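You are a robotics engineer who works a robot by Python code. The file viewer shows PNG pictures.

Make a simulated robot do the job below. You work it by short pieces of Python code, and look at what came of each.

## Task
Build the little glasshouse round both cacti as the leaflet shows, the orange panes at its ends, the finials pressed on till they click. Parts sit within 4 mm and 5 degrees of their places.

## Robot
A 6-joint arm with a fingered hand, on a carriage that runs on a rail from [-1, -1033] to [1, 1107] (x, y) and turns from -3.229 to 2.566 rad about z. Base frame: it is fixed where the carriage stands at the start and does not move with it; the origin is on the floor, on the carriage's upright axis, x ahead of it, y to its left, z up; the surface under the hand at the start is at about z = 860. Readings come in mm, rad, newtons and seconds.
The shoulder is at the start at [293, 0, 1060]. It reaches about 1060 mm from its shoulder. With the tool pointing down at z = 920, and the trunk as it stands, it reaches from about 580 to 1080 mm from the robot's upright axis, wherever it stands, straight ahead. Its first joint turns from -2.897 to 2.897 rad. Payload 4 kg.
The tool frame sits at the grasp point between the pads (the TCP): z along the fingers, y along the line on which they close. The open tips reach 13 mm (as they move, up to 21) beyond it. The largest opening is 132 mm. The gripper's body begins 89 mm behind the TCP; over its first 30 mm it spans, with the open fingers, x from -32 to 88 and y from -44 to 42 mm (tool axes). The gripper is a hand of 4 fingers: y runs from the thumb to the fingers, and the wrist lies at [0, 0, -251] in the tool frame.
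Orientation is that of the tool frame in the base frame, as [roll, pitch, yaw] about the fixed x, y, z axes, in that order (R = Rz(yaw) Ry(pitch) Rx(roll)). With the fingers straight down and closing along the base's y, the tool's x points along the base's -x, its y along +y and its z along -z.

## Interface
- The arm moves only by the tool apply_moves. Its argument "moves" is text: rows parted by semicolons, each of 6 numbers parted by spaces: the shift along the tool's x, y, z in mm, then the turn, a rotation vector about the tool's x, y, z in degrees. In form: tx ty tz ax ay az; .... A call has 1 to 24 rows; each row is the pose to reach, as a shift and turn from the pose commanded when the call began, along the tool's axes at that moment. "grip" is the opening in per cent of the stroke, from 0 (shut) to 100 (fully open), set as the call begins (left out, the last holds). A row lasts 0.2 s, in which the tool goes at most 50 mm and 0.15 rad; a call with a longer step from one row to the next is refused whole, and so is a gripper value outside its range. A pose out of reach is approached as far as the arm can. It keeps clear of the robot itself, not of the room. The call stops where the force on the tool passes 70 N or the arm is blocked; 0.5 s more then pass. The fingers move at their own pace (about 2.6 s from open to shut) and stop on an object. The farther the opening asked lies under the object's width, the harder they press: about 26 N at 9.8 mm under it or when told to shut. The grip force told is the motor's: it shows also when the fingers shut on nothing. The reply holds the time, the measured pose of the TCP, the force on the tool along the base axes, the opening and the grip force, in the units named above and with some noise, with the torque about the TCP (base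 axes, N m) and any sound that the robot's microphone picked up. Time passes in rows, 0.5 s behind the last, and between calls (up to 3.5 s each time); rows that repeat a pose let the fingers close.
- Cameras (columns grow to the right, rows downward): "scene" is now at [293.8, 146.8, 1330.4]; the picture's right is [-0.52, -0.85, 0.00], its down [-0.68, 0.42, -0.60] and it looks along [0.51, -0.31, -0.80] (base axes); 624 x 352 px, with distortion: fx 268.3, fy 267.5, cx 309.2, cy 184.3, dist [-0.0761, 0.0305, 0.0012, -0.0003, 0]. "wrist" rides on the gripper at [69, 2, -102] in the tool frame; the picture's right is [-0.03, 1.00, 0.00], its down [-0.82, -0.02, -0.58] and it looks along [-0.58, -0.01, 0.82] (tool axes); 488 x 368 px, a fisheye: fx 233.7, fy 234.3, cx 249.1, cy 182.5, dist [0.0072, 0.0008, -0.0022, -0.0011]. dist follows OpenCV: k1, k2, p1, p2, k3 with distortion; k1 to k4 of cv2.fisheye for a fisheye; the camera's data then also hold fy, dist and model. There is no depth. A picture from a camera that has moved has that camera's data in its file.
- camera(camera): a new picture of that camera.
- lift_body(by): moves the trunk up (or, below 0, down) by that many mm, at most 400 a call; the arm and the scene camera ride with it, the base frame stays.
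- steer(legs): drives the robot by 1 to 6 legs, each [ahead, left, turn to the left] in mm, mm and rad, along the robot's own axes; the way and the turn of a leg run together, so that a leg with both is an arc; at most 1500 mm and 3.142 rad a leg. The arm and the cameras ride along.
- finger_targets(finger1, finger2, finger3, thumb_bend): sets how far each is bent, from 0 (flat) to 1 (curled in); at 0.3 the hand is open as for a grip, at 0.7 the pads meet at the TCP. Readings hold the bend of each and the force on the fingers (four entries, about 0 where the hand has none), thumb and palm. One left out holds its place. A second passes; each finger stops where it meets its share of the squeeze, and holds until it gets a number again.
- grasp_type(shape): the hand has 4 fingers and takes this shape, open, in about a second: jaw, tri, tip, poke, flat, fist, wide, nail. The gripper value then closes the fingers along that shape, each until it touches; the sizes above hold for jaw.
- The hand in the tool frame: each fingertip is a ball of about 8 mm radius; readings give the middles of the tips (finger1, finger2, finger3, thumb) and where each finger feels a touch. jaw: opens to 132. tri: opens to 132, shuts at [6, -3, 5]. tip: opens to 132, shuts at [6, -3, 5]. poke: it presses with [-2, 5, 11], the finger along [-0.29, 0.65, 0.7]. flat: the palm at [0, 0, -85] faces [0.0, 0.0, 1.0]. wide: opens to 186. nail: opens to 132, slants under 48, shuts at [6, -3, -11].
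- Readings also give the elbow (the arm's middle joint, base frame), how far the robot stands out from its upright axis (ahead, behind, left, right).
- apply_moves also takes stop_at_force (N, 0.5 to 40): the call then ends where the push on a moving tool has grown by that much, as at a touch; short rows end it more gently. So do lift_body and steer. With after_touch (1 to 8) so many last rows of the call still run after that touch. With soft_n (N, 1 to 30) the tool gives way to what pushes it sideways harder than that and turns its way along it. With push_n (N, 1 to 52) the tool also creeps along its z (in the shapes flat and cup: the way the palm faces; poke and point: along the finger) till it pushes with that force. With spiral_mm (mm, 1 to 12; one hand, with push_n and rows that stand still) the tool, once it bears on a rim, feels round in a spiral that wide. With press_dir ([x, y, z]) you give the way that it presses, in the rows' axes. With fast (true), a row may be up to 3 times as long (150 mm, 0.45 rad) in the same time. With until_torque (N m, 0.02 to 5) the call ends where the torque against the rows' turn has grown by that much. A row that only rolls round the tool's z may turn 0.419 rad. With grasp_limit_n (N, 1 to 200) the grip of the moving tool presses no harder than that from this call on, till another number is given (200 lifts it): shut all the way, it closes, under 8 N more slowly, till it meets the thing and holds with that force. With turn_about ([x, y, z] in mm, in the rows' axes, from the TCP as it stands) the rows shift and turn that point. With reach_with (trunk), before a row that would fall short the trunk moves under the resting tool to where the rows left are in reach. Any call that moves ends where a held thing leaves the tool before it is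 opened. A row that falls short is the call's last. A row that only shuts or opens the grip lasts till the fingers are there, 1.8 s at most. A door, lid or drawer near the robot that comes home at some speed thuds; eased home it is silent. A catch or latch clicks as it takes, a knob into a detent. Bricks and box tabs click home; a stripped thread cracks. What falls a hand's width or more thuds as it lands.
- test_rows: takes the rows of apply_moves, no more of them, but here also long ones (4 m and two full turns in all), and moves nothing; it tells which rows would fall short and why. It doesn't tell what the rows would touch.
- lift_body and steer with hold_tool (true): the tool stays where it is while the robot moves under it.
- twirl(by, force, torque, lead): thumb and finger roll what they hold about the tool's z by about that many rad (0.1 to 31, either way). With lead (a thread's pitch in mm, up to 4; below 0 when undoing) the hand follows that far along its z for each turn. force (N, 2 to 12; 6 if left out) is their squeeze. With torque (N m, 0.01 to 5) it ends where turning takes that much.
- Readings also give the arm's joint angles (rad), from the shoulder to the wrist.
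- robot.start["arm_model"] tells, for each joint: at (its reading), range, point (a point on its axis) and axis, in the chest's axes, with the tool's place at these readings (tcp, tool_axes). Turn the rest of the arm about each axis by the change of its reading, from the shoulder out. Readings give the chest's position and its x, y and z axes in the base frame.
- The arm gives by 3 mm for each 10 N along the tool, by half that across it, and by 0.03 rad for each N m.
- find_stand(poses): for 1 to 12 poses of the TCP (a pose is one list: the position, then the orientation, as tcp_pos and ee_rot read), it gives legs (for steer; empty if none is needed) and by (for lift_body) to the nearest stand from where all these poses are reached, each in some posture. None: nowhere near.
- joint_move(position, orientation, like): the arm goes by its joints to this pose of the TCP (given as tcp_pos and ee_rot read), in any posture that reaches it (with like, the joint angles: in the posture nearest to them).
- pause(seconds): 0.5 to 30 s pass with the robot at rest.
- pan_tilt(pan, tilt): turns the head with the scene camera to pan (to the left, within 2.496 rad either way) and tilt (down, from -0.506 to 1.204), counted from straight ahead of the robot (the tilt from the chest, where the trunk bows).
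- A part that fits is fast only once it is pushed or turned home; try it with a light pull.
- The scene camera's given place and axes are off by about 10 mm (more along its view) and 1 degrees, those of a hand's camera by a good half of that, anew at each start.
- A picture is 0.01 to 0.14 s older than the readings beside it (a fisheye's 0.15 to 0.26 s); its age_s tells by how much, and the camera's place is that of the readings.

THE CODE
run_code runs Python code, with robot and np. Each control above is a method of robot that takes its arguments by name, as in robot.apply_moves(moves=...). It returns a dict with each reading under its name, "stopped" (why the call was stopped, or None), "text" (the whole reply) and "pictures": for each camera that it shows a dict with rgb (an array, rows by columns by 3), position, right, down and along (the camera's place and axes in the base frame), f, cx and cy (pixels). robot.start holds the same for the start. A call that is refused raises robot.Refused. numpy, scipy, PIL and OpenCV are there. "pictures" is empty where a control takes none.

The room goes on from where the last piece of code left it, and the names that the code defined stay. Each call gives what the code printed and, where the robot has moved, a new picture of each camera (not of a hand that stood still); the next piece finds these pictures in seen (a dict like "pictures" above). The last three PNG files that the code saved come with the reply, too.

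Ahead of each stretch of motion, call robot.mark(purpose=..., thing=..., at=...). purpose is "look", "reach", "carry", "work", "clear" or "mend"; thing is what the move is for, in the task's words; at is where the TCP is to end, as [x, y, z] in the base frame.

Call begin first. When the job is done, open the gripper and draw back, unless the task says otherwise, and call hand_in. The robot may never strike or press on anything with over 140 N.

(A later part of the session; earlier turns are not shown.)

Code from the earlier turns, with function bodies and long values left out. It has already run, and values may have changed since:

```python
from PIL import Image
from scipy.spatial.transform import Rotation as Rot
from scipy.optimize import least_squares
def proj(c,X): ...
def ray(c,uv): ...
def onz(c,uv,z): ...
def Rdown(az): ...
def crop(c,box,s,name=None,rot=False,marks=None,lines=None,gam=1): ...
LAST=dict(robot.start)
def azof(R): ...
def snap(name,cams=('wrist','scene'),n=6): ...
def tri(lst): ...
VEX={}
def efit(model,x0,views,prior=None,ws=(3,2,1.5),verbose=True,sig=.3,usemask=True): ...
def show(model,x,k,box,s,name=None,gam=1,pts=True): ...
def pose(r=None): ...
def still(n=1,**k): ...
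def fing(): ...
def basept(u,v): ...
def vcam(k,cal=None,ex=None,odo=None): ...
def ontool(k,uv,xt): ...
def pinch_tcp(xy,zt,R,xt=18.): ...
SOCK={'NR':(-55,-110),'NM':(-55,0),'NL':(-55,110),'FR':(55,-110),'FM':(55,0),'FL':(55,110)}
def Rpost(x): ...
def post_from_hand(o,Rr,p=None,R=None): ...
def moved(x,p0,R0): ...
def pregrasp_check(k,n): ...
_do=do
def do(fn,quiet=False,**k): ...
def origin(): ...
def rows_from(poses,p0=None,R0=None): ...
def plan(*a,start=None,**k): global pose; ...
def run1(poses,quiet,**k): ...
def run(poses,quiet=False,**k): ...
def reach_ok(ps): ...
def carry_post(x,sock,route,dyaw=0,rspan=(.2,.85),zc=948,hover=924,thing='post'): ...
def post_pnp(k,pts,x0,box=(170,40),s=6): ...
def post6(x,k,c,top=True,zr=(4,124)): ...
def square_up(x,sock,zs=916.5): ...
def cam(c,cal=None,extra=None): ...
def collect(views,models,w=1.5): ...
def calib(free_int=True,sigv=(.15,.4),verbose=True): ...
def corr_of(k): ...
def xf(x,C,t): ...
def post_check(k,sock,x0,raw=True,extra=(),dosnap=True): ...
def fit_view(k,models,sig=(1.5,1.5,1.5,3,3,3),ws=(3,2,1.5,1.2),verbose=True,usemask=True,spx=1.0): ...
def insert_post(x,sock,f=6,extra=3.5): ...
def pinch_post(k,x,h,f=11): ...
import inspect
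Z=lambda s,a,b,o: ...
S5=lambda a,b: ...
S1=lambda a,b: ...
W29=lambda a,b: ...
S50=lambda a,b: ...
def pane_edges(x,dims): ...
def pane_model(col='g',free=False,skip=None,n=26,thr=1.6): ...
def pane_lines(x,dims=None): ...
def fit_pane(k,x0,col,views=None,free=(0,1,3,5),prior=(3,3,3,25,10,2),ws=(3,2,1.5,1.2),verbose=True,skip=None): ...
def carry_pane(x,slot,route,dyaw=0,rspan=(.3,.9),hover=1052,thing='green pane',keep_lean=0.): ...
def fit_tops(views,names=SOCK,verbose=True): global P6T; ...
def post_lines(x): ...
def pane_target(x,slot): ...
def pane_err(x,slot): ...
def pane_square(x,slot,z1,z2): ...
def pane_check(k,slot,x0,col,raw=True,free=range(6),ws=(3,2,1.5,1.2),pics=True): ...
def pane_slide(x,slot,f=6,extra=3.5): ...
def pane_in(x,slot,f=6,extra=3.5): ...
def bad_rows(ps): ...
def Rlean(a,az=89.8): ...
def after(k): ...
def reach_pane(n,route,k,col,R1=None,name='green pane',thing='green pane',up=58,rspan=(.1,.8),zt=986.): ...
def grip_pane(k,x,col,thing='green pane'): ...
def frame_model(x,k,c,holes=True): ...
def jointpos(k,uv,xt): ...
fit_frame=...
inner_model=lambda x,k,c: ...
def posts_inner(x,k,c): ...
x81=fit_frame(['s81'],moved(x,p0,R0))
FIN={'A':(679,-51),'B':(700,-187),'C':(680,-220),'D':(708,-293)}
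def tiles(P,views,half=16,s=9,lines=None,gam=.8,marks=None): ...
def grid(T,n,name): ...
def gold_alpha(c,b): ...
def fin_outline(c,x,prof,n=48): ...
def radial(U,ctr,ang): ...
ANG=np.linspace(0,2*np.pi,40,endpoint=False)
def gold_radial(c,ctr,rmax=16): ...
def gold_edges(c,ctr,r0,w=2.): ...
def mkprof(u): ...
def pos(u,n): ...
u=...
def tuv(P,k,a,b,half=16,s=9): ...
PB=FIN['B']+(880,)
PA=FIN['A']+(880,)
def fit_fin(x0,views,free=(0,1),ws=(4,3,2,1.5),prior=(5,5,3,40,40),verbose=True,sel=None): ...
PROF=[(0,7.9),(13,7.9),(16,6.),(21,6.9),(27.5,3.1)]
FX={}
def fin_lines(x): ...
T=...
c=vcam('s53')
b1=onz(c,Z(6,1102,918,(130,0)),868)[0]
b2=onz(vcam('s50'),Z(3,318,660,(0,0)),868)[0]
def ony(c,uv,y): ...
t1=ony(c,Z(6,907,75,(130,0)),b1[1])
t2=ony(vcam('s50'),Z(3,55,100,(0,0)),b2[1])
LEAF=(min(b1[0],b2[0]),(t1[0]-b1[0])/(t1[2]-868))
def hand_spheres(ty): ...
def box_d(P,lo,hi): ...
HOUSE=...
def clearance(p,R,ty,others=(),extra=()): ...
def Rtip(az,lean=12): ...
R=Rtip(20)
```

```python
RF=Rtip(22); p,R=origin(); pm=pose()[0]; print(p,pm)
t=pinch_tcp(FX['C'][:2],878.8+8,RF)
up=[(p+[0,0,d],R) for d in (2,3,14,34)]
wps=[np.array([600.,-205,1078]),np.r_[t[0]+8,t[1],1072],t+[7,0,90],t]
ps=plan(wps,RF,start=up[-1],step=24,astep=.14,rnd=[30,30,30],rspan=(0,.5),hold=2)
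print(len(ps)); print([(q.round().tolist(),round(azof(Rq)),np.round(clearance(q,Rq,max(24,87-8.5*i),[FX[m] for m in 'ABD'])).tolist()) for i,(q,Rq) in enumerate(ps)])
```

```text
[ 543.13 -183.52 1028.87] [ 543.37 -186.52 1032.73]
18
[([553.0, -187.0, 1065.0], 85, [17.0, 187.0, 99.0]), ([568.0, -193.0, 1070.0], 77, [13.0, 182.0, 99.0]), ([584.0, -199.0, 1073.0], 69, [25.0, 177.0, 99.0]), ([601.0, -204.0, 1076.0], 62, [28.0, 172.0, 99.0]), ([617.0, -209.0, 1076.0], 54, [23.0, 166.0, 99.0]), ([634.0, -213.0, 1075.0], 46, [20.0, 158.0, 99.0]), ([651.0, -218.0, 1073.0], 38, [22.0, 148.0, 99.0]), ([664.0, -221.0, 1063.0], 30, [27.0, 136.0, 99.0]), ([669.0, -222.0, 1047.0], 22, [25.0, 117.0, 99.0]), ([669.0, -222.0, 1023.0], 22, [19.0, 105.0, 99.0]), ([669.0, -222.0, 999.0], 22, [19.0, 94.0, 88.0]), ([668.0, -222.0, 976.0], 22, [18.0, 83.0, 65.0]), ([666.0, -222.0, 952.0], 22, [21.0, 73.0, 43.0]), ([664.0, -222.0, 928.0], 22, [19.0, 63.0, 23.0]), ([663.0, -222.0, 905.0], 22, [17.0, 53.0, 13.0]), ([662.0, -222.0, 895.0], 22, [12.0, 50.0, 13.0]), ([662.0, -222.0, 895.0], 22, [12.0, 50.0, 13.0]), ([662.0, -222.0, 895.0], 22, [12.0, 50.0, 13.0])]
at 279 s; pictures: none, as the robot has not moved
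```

```python
robot.mark(purpose='clear',thing='top frame',at=list(up[-1][0]))
run(up+[up[-1]],grip=84,quiet=True)
def fin_reach(n,k,wps,R1=None,rspan=(0,.5),grip=17.5,step=26,others=''):
    R1=RF if R1 is None else R1; t=pinch_tcp(FX[n][:2],878.8+8,R1)
    ps=plan([np.array(q,float) for q in wps]+[np.r_[t[0]+8,t[1],1074],t+[7,0,90],t],R1,step=step,astep=.14,rnd=30,rspan=rspan,hold=2)
    cl=np.array([clearance(q,Rq,24,[FX[m] for m in others]) for q,Rq in ps]); print('rows',len(ps),'min clearance',cl.min(0).round())
    robot.mark(purpose='reach',thing='finial',at=list(t-[0,0,8]))
    if cl.min()<5 or not reach_ok(ps): return None
    run(ps,grip=grip); fing(); snap(k); VEX['s'+k]=VEX['s50']
    x=fit_fin(np.r_[FX[n][:2],868.3,0,0],['w'+k],ws=(10,7,4,3,2,1.5)); p,R=pose(); print('   in hand (grip point)',R.T@(x[:3]+[0,0,10.5]-p))
    crop(vcam('w'+k),(180,70,320,230),7,'a.png',gam=.7,lines=fin_lines(x)); return x
x82=fin_reach('C','82',[(600,-205,1078)],step=24,others='ABD')
```

```text
rows 18 min clearance [ 9. 50. 13.]
t 283.8 tcp [ 662.41 -222.76  893.92] az 21.53 tilt [-188.0, -77.4] F [0.1, 0.0, -0.5] T [0.02, 0.02, 0.01] gap 31.4 gf 0.1 stop None
    mean force: [0.59, -0.06, -0.53]
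   tips [[17.6, 24.9, 4.6], [-18.0, 24.0, 4.9], [-18.1, -23.9, 5.3], [19.4, -23.9, 6.4]] ff [0.0, 0.0, 0.0, 0.0, 0.0, 0.0] bend [0.6, 0.6, 0.6, 0.61]
   finial [ 677.41 -216.66  868.3     0.      0.  ] n 18 med 0.43
   in hand (grip point) [18.93 -0.21 11.52]
at 284 s; pictures: scene, wrist, a.png
```

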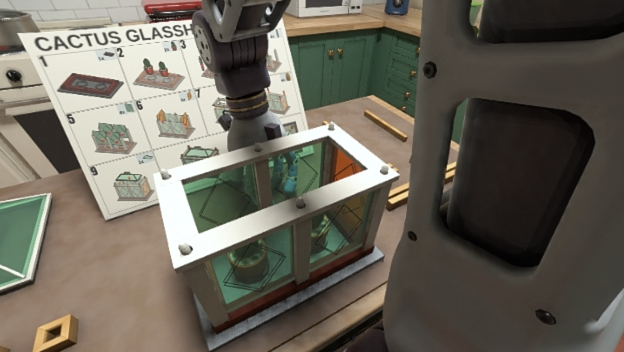

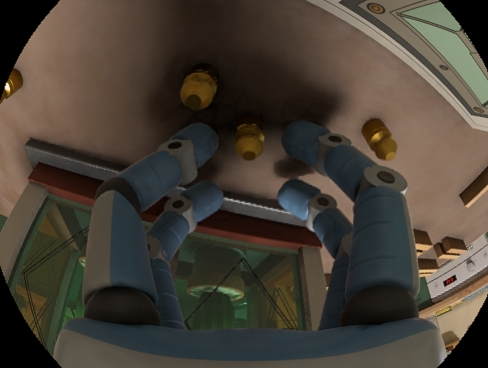

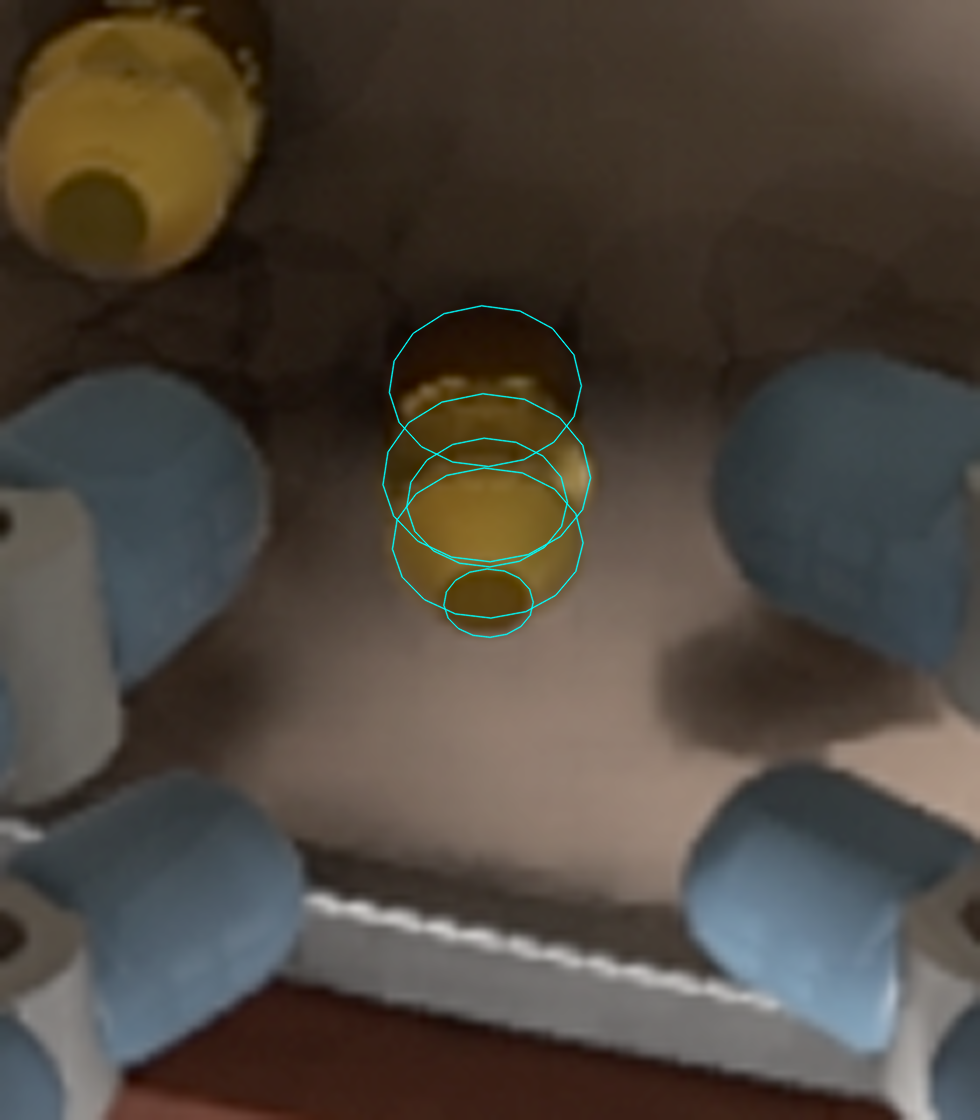

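```python
c=vcam('w82')
T=[]
for n in 'BCD':
    u=proj(c,np.array([np.r_[FX[n][:2],881]]))[0]; b=(int(u[0])-30,int(u[1])-30,int(u[0])+30,int(u[1])+30)
    T.append(np.vstack([crop(c,b,10,gam=.5),crop(c,b,10,gam=.5,lines=fin_lines(np.r_[FX[n][:2],868.3,0,0]))]))
Image.fromarray(np.hstack(T)).save('a.png')
crop(vcam('w82'),(0,50,50,120),12,'b.png',gam=.5)
```

```text
at 284 s; pictures: a.png, b.png
```

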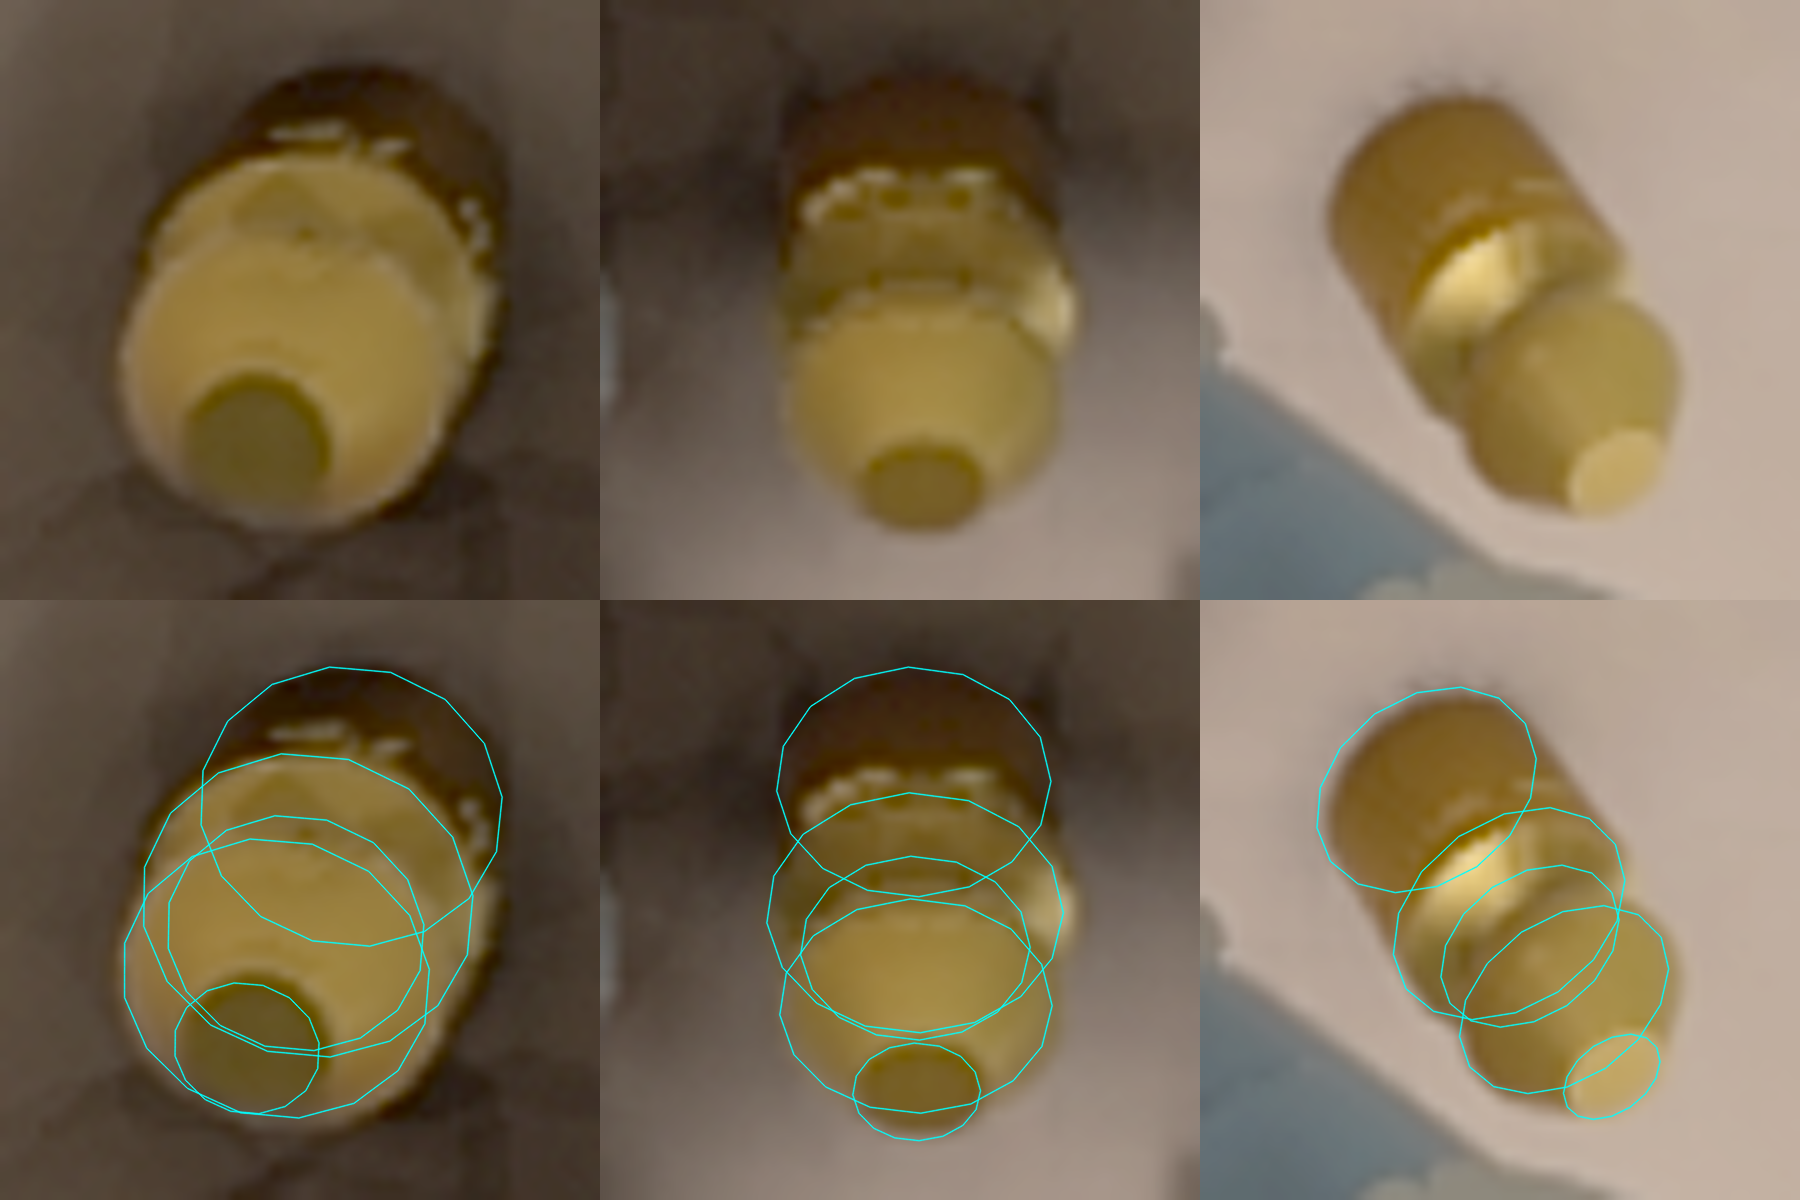

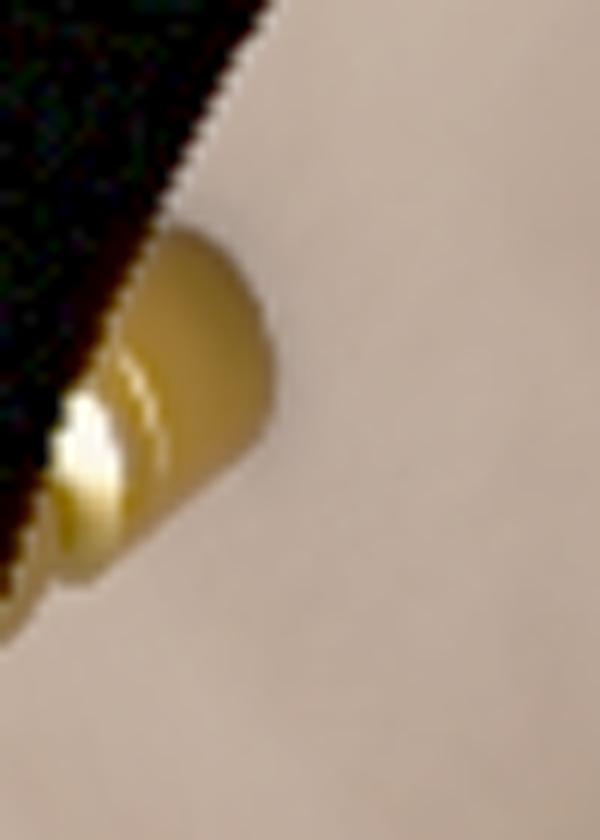

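```python
PROF=[(0,7.9),(12.8,7.9),(17,4.6),(21,7.0),(27.,3.1)]
def ring_pts(x,zz,r,a0,a1,n,c):
    R=Rpost(np.r_[x[:5],0]); v=R.T@(c['position']-x[:3]); b=np.arctan2(v[1],v[0]); th=b+np.radians(np.linspace(a0,a1,n))
    return np.c_[r*np.cos(th),r*np.sin(th),zz+0*th]@R.T+x[:3],np.c_[-np.sin(th),np.cos(th),0*th]@R.T
YEL=(.6,.5,-1.1)
def fin_model(x,k,c):
    return [ring_pts(x,27.,3.1,0,330,12,c)+(dict(thr=2.),),ring_pts(x,0,7.9,-60,60,13,c)+(dict(ch=(1,0,-1.3),thr=1.2),),
            ring_pts(x,21,7.,75,115,4,c)+(dict(ch=YEL,thr=3),),ring_pts(x,21,7.,-115,-75,4,c)+(dict(ch=YEL,thr=3),)]
def fit_fin2(k,x0,free=(0,1),prior=(3,3,2,60,60),ws=(4,3,2,1.5),views=None):
    x0=np.array(x0,float); free=list(free)
    def full(u): x=x0.copy(); x[free]=u; return x
    return full(efit(lambda u,kk,c:fin_model(full(u),kk,c),x0[free],views or ['w'+k],prior=[prior[i] for i in free],ws=ws,usemask=False))
x82=fit_fin2('82',x82)
def fin_pinch(k,x,f=14):
    p,R=pose(); t=pinch_tcp(x[:2],x[2]+17.8,R,18.5); print('   shift',t-p)
    robot.mark(purpose='reach',thing='finial',at=list(t))
    run([(t,R)]*7,grip=0,grasp_limit_n=f)
    if min(LAST['finger forces'][0],LAST['finger forces'][4])<.6*f: still(2)
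    fing(); snap(k); VEX['s'+k]=VEX['s50']
    y=fit_fin2(k,x,free=(0,1,3,4)); p,R=pose(); print('   finial',y,'neck in hand',R.T@(y[:3]+Rpost(np.r_[y,0])@[0,0,17.8]-p))
    c=vcam('w'+k); Image.fromarray(np.hstack([crop(c,(210,95,290,185),10,gam=.55),crop(c,(210,95,290,185),10,gam=.55,lines=fin_lines(y))])).save('a.png'); return y
x83=fin_pinch('83',x82)
```

```text
fit [ 677.05 -216.58] 
 sd [0.09 0.08] n 33 med px 0.28
   shift [-1.27 -0.08  0.83]
t 285.7 tcp [ 660.24 -224.46  894.65] az 21.58 tilt [-185.7, -77.9] F [0.0, -1.1, -0.4] T [-0.01, -0.05, -0.02] gap 5.8 gf 7.0 stop None
    mean force: [-0.27, 0.2, 0.29]
    touch: [[19.0, 9.9, 6.6], -, -, [19.5, -4.6, 6.6]]
t 286.6 tcp [ 660.23 -224.45  894.66] az 21.57 tilt [-185.8, -77.9] F [-0.3, 0.1, -0.8] T [-0.03, 0.02, 0.01] gap 5.0 gf 9.1 stop None
    mean force: [-0.12, 0.22, -0.17]
    touch: [[17.5, 9.9, 5.6], -, -, [18.6, -5.0, 5.9]]
   tips [[18.0, 15.3, 5.6], [-18.2, 4.2, 4.9], [-17.8, -6.8, 5.1], [19.1, -10.0, 5.3]] ff [6.9, 0.0, 0.0, 0.0, 6.8, 0.1] bend [0.66, 0.71, 0.71, 0.68]
fit [ 677.74 -219.72   15.82   23.41] 
 sd [0.09 0.17 5.14 8.7 ] n 32 med px 0.20
   finial [ 677.74 -219.72  868.3    15.82   23.41] neck in hand [19.79  1.73  4.68]
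at 287 s; pictures: scene, wrist, a.png
```

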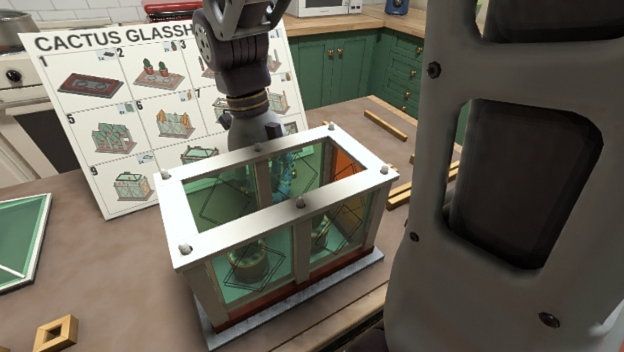

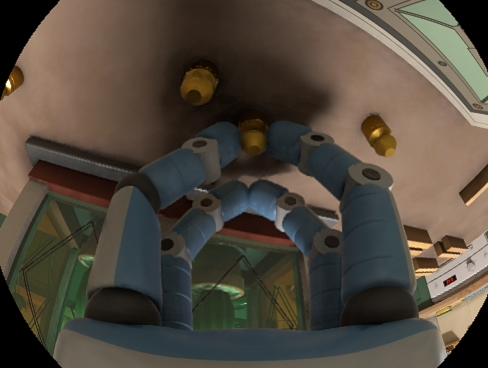

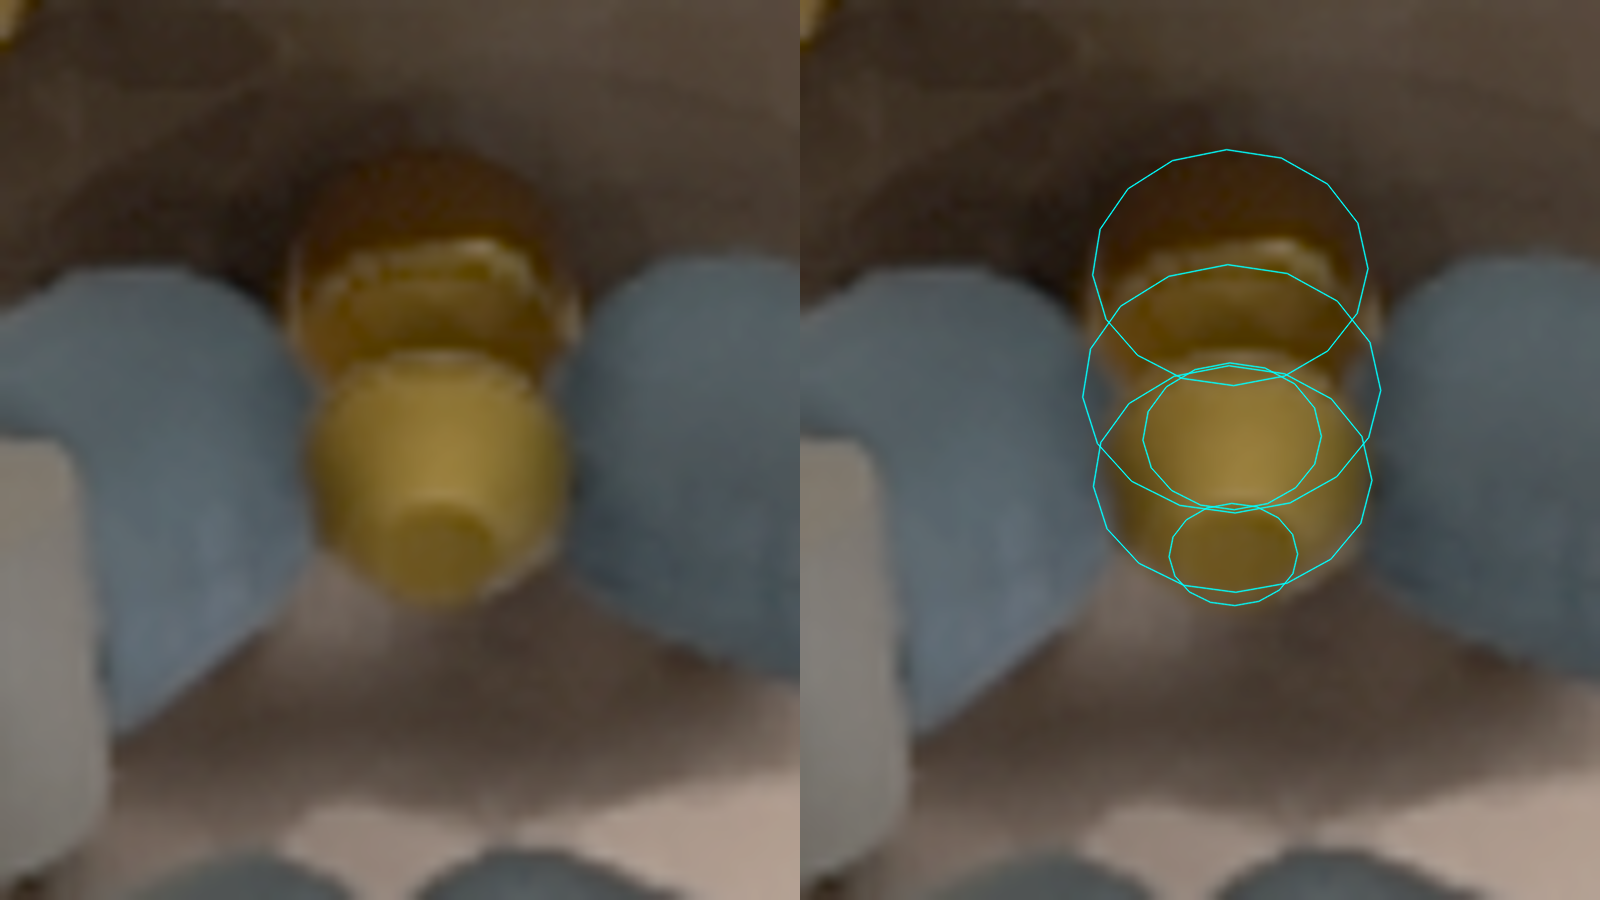

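```python
XFR=fit_frame(['s82','s83'],x81,verbose=True)
def peg(n): return (XFR[:3]+Rpost(XFR)@np.r_[SOCK[n],0])
print({n:peg(n).round(1) for n in SOCK})
def fin_carry(x,n,route=(),hover=1050.5,R1=None):
    p,R=pose(); x=np.r_[x[:5],0]; o,Rr=R.T@(x[:3]-p),R.T@Rpost(x); s=peg(n)[:2]
    R1=R if R1 is None else R1
    pp=[(x[:3]+d,R) for d in ([0,0,4],[1,0,13])]
    pp+=plan([x[:3]+[7,0,80],np.r_[x[0]+7,x[1],1062]]+[np.array(q,float) for q in route]+[np.r_[s,1062],np.r_[s,hover]],R1,start=pp[-1],step=34,astep=.14,rnd=[30,30]+[30]*len(route)+[9],rspan=(.4,.9),hold=2)
    ps=[(q-Rq@o,Rq) for q,Rq in pp]
    cl=np.array([clearance(q,Rq,14) for q,Rq in ps]); print('rows',len(ps),'min clearance',cl.min(0).round())
    robot.mark(purpose='carry',thing='finial',at=list(np.r_[s,XFR[2]]-R1@o))
    if cl.min()<5 or not reach_ok(ps): return None
    run(ps); fing(); return post_from_hand(o,Rr)[:5]
xp=fin_carry(x83*[1,1,1,.3,.3],'NR'); print(xp)
snap('84'); VEX['s84']=VEX['s50']
crop(vcam('w84'),(150,20,350,220),8,'a.png',gam=.7); crop(vcam('s84'),(330,110,430,210),10,'b.png',gam=.8)
```

```text
fit [ 542.43 -186.53 1033.81   -2.78   -0.65    0.1 ] 
 sd [0.1  0.04 0.09 0.78 0.85 0.04] n 396 med px 0.12
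{'NR': array([ 487.6, -296.6, 1033.6]), 'NM': array([ 487.4, -186.6, 1033.7]), 'NL': array([ 487.2,  -76.6, 1033.7]), 'FR': array([ 597.6, -296.4, 1033.9]), 'FM': array([ 597.4, -186.4, 1034. ]), 'FL': array([ 597.2,  -76.4, 1034. ])}
rows 17 min clearance [15. 53. 99.]
t 290.1 tcp [ 471.55 -302.49 1075.84] az 21.43 tilt [-186.1, -76.0] F [0.2, -0.2, 0.1] T [-0.01, 0.01, -0.01] gap 4.9 gf 14.0 stop None
    mean force: [0.59, 0.28, -0.01]
    touch: [[18.9, 10.1, 5.5], -, -, [19.5, -4.9, 4.8]]
   tips [[18.5, 13.4, 4.8], [-17.8, 3.2, 3.2], [-18.2, -5.5, 4.1], [19.1, -10.0, 5.3]] ff [12.2, 0.1, 0.0, 0.0, 12.2, 0.0] bend [0.67, 0.72, 0.71, 0.68]
[ 489.07 -297.76 1049.49    4.84    5.58]
at 290 s; pictures: scene, wrist, a.png, b.png
```

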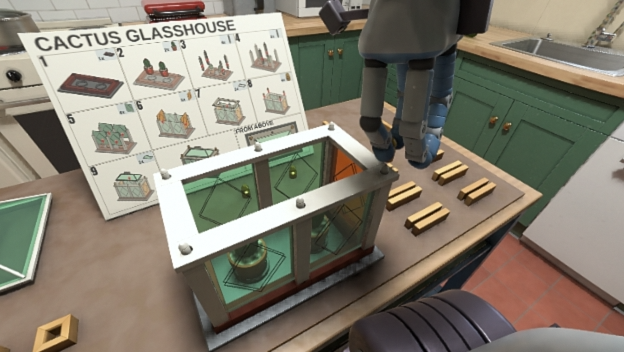

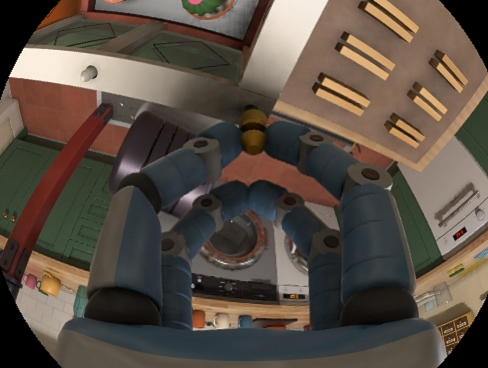

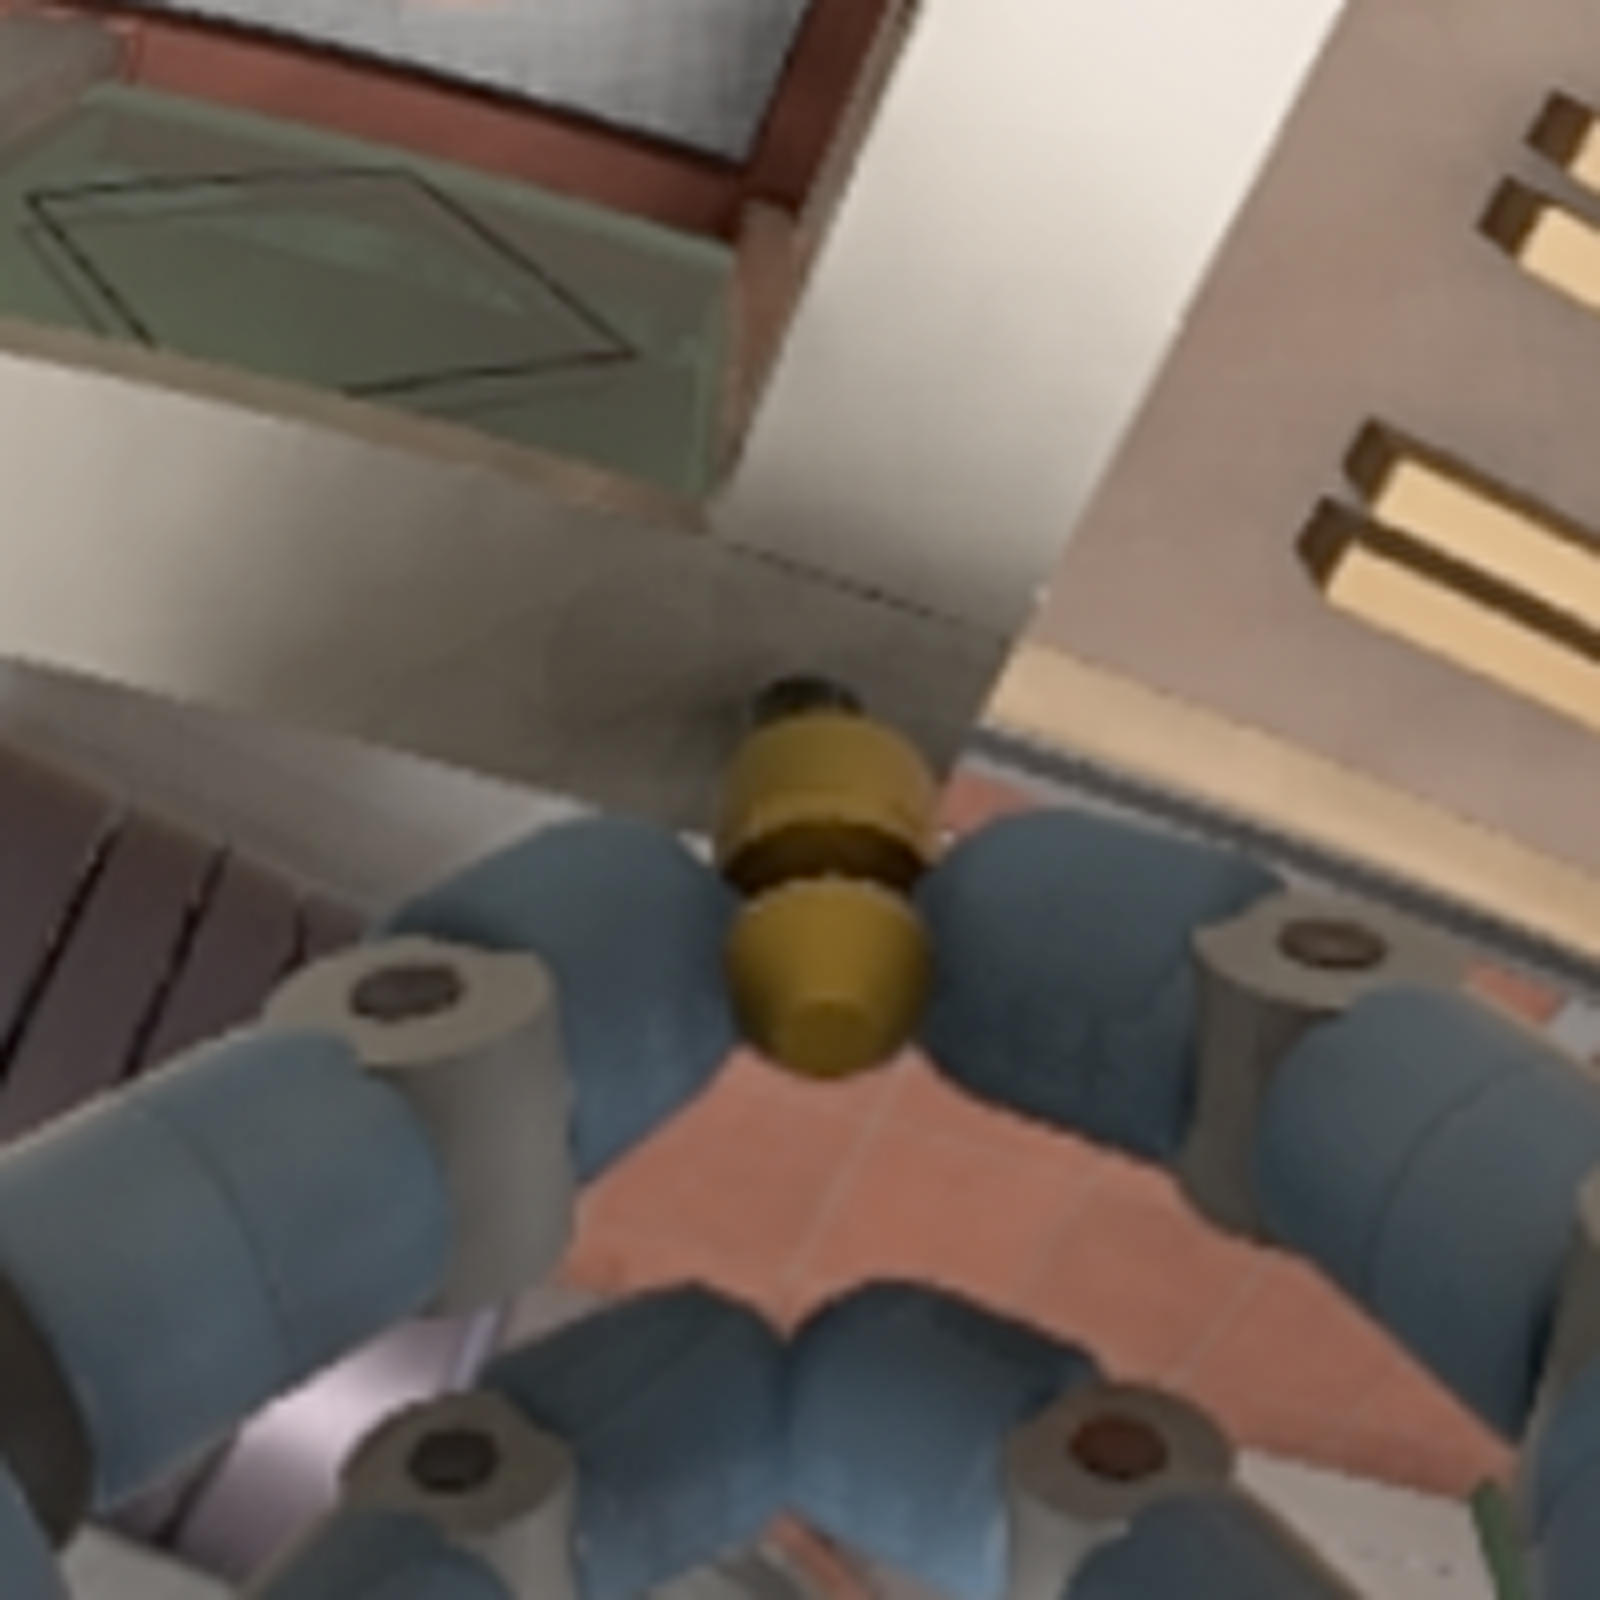

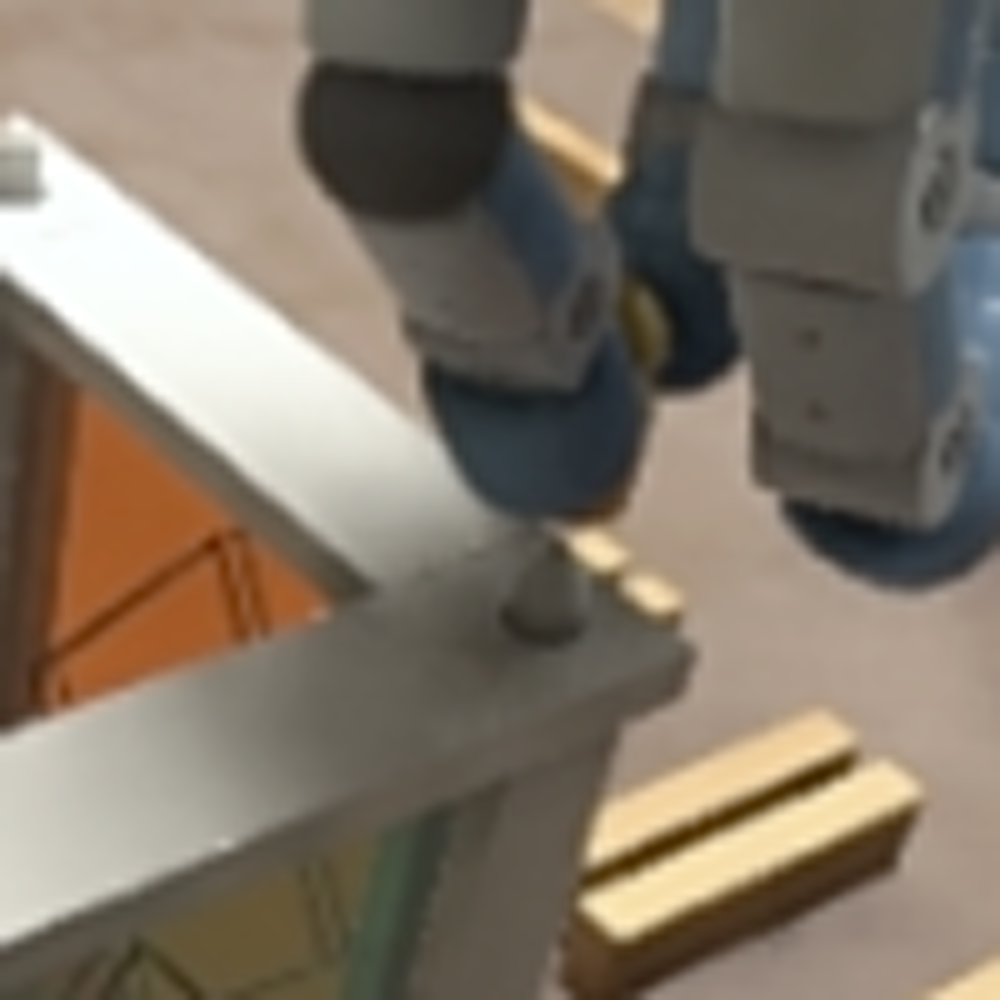

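```python
def frame_any(x,k,c):
    m=frame_model(x,k,c); return [(P,D,dict(thr=4)) for P,D,o in m[:2]]
def fin_check(k,n,xp,dosnap=True):
    if dosnap: snap(k); VEX['s'+k]=VEX['s50']
    VEX['w'+k]=fit_view('w'+k,[(frame_any,XFR)],sig=(1.5,1.5,1.5,2,2,2),ws=(4,3,2,1.5))
    x0=xf(np.r_[xp,0],*corr_of('w'+k))[:5]; x=fit_fin2(k,x0,free=(0,1,3,4))
    print('   pred',x0,'\n   fit',x,'err',(x[:2]-peg(n)[:2]).round(2),'bottom above frame %.1f'%(x[2]-peg(n)[2]))
    c=vcam('w'+k); th=np.linspace(0,2*np.pi,25); L=fin_lines(x)+[peg(n)+np.c_[r*np.cos(th),r*np.sin(th),zz+0*th] for r,zz in((4.6,0),)]
    Image.fromarray(np.hstack([crop(c,(210,85,290,175),10,gam=.55),crop(c,(210,85,290,175),10,gam=.55,lines=L)])).save('a.png')
    show(frame_any,XFR,'w'+k,(0,0,488,250),3,'b.png',gam=.8)
    return x
x84=fin_check('84','NR',xp,dosnap=False)
```

```text
view w84 dpos [0.87 0.93 1.52] drot [ 0.41 -0.01  0.57] n 55 med 0.16
fit [ 490.56 -296.39   -1.66    9.87] 
 sd [0.09 0.16 5.34 8.29] n 31 med px 0.16
   pred [ 489.97 -296.83 1050.99    4.82    5.18] 
   fit [ 490.56 -296.39 1050.99   -1.66    9.87] err [2.95 0.23] bottom above frame 17.4
at 290 s; pictures: a.png, b.png
```

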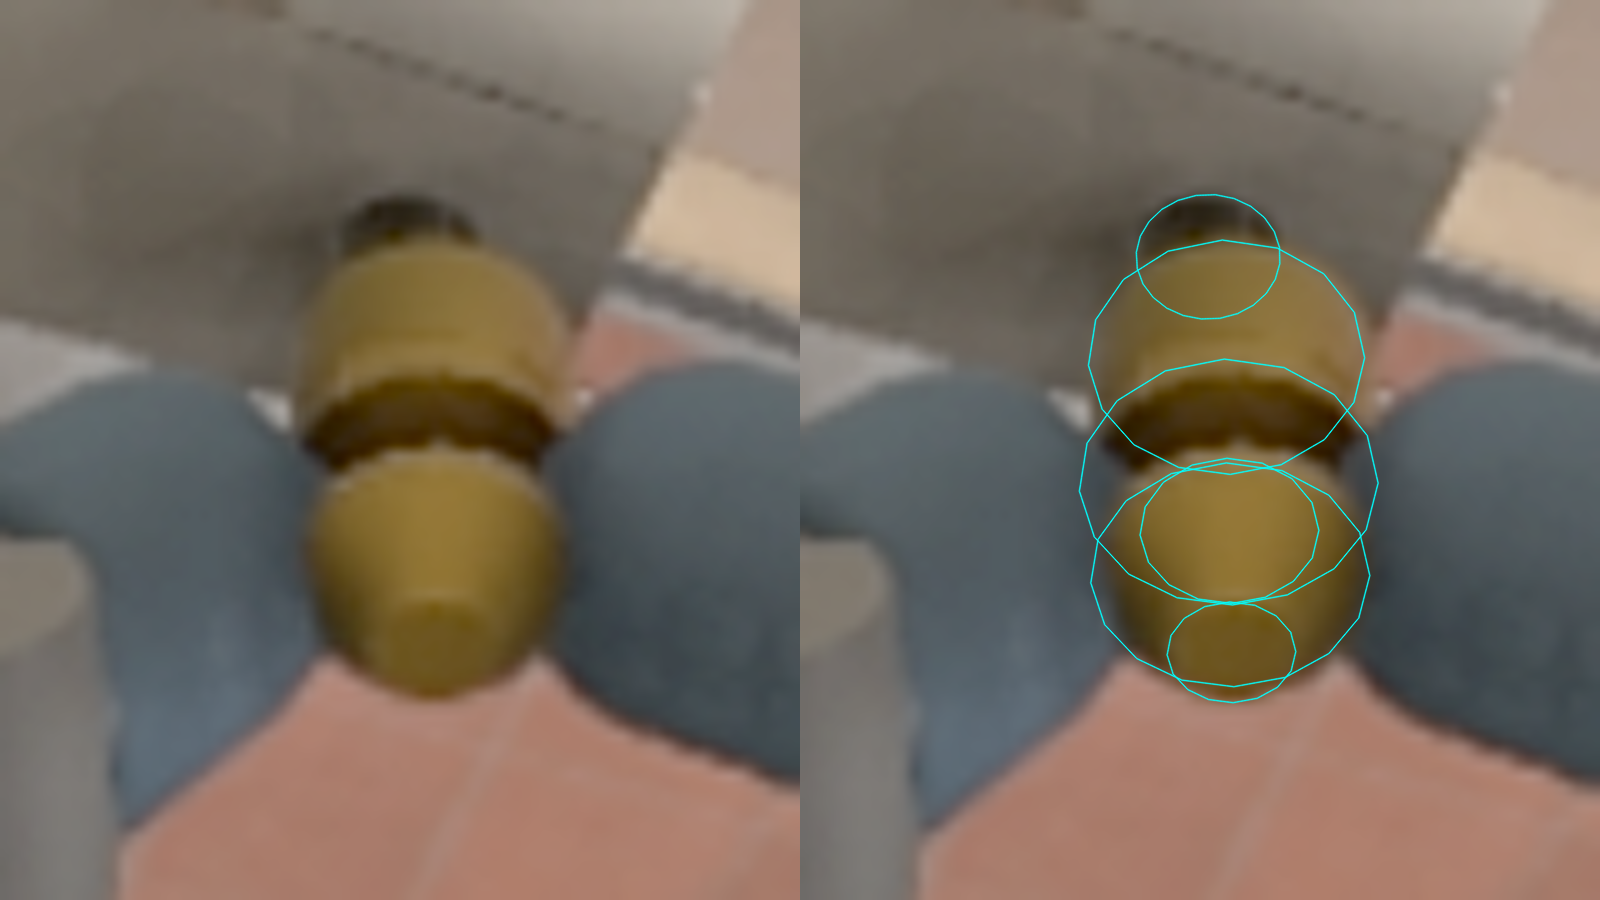

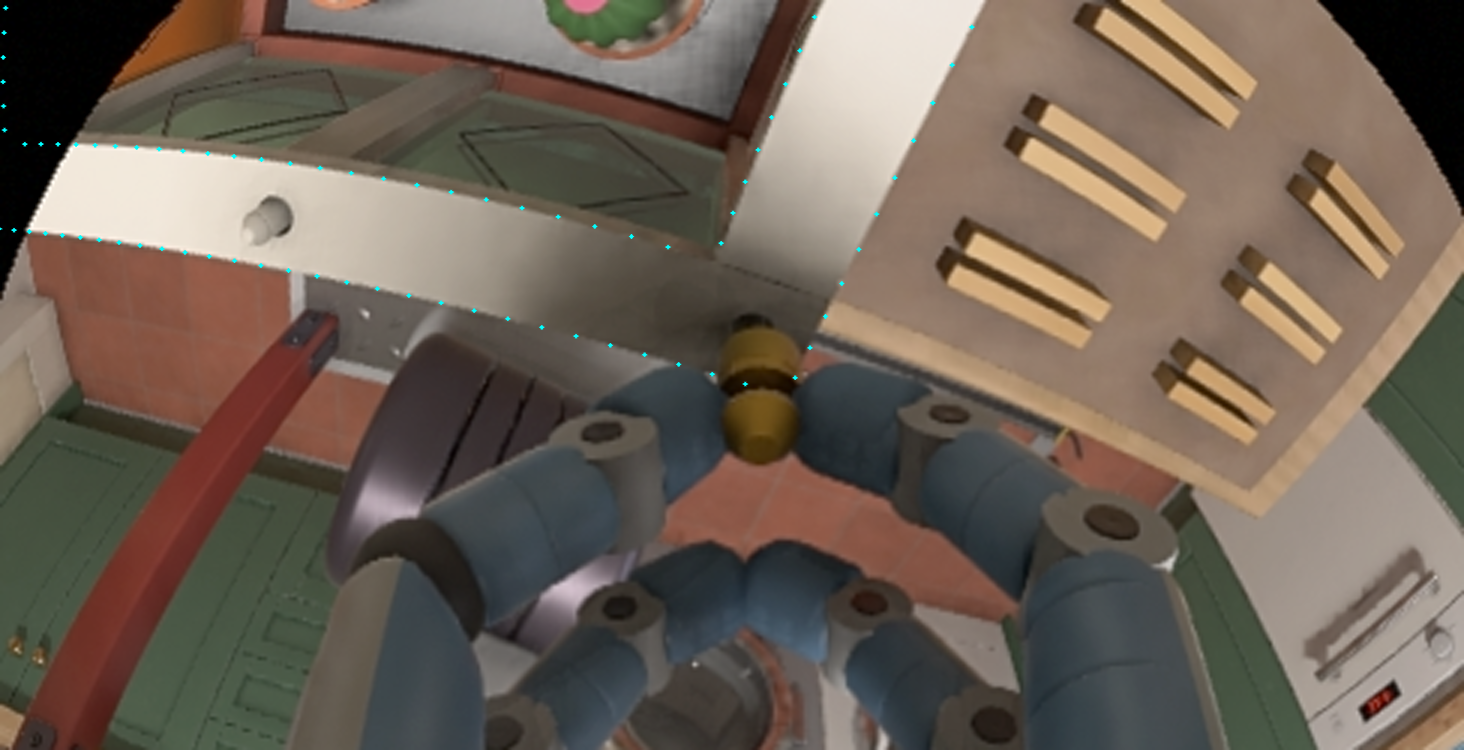

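```python
def fin_lower(x,n,f=4):
    p0,R0=pose(); d=np.r_[peg(n)[:2]-x[:2],0]; H=x[2]-peg(n)[2]
    robot.mark(purpose='work',thing='finial onto its peg',at=list(p0+d-[0,0,H]))
    zs=np.r_[1.5,3.5,np.linspace(6,H+1,6)]
    r=run([(p0+d-[0,0,q],R0) for q in zs],stop_at_force=f); fing()
    y=moved(np.r_[x,0],p0,R0)[:5]; print('   now',y,'above frame %.1f'%(y[2]-peg(n)[2])); print([l for l in r['text'].split('\n') if 'sound' in l or 'click' in l]); return y
xq=fin_lower(x84,'NR')
snap('85'); VEX['s85']=VEX['s50']
x85=fin_check('85','NR',xq,dosnap=False)
```

```text
t 292.5 tcp [ 467.97 -301.31 1060.89] az 21.57 tilt [-188.7, -73.9] F [0.0, -0.1, -0.4] T [0.02, 0.04, -0.02] gap 5.1 gf 13.8 stop stopped in row 8: the force on the tool changed by as much as was asked; the commanded pose now lies on the row's line, as far along as the tool got
    touch: [[20.2, 9.2, 4.0], -, -, [18.6, -6.0, 5.1]]
    heard: snap
    stopped in row 8: the force on the tool changed by as much as was asked; the commanded pose now lies on the row's line, as far along as the tool got
   tips [[18.5, 13.4, 4.8], [-17.8, 3.2, 3.2], [-18.2, -5.5, 4.1], [19.1, -10.0, 5.3]] ff [12.7, 0.1, 0.0, 0.0, 13.2, 0.1] bend [0.67, 0.72, 0.71, 0.68]
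   now [ 486.9  -295.12 1036.      1.11    7.39] above frame 2.4
[]
   view w85 dpos [ 0.9  -0.4   0.12] drot [-0.35 -0.42  0.02] n 50 med 0.16
fit [ 487.41 -296.49   25.61   14.99] 
 sd [0.1  0.16 6.25 7.11] n 27 med px 0.17
   pred [ 487.84 -295.56 1036.1     0.7     7.75] 
   fit [ 487.41 -296.49 1036.1    25.61   14.99] err [-0.2   0.13] bottom above frame 2.5
at 292 s; pictures: scene, wrist, a.png, b.png
```

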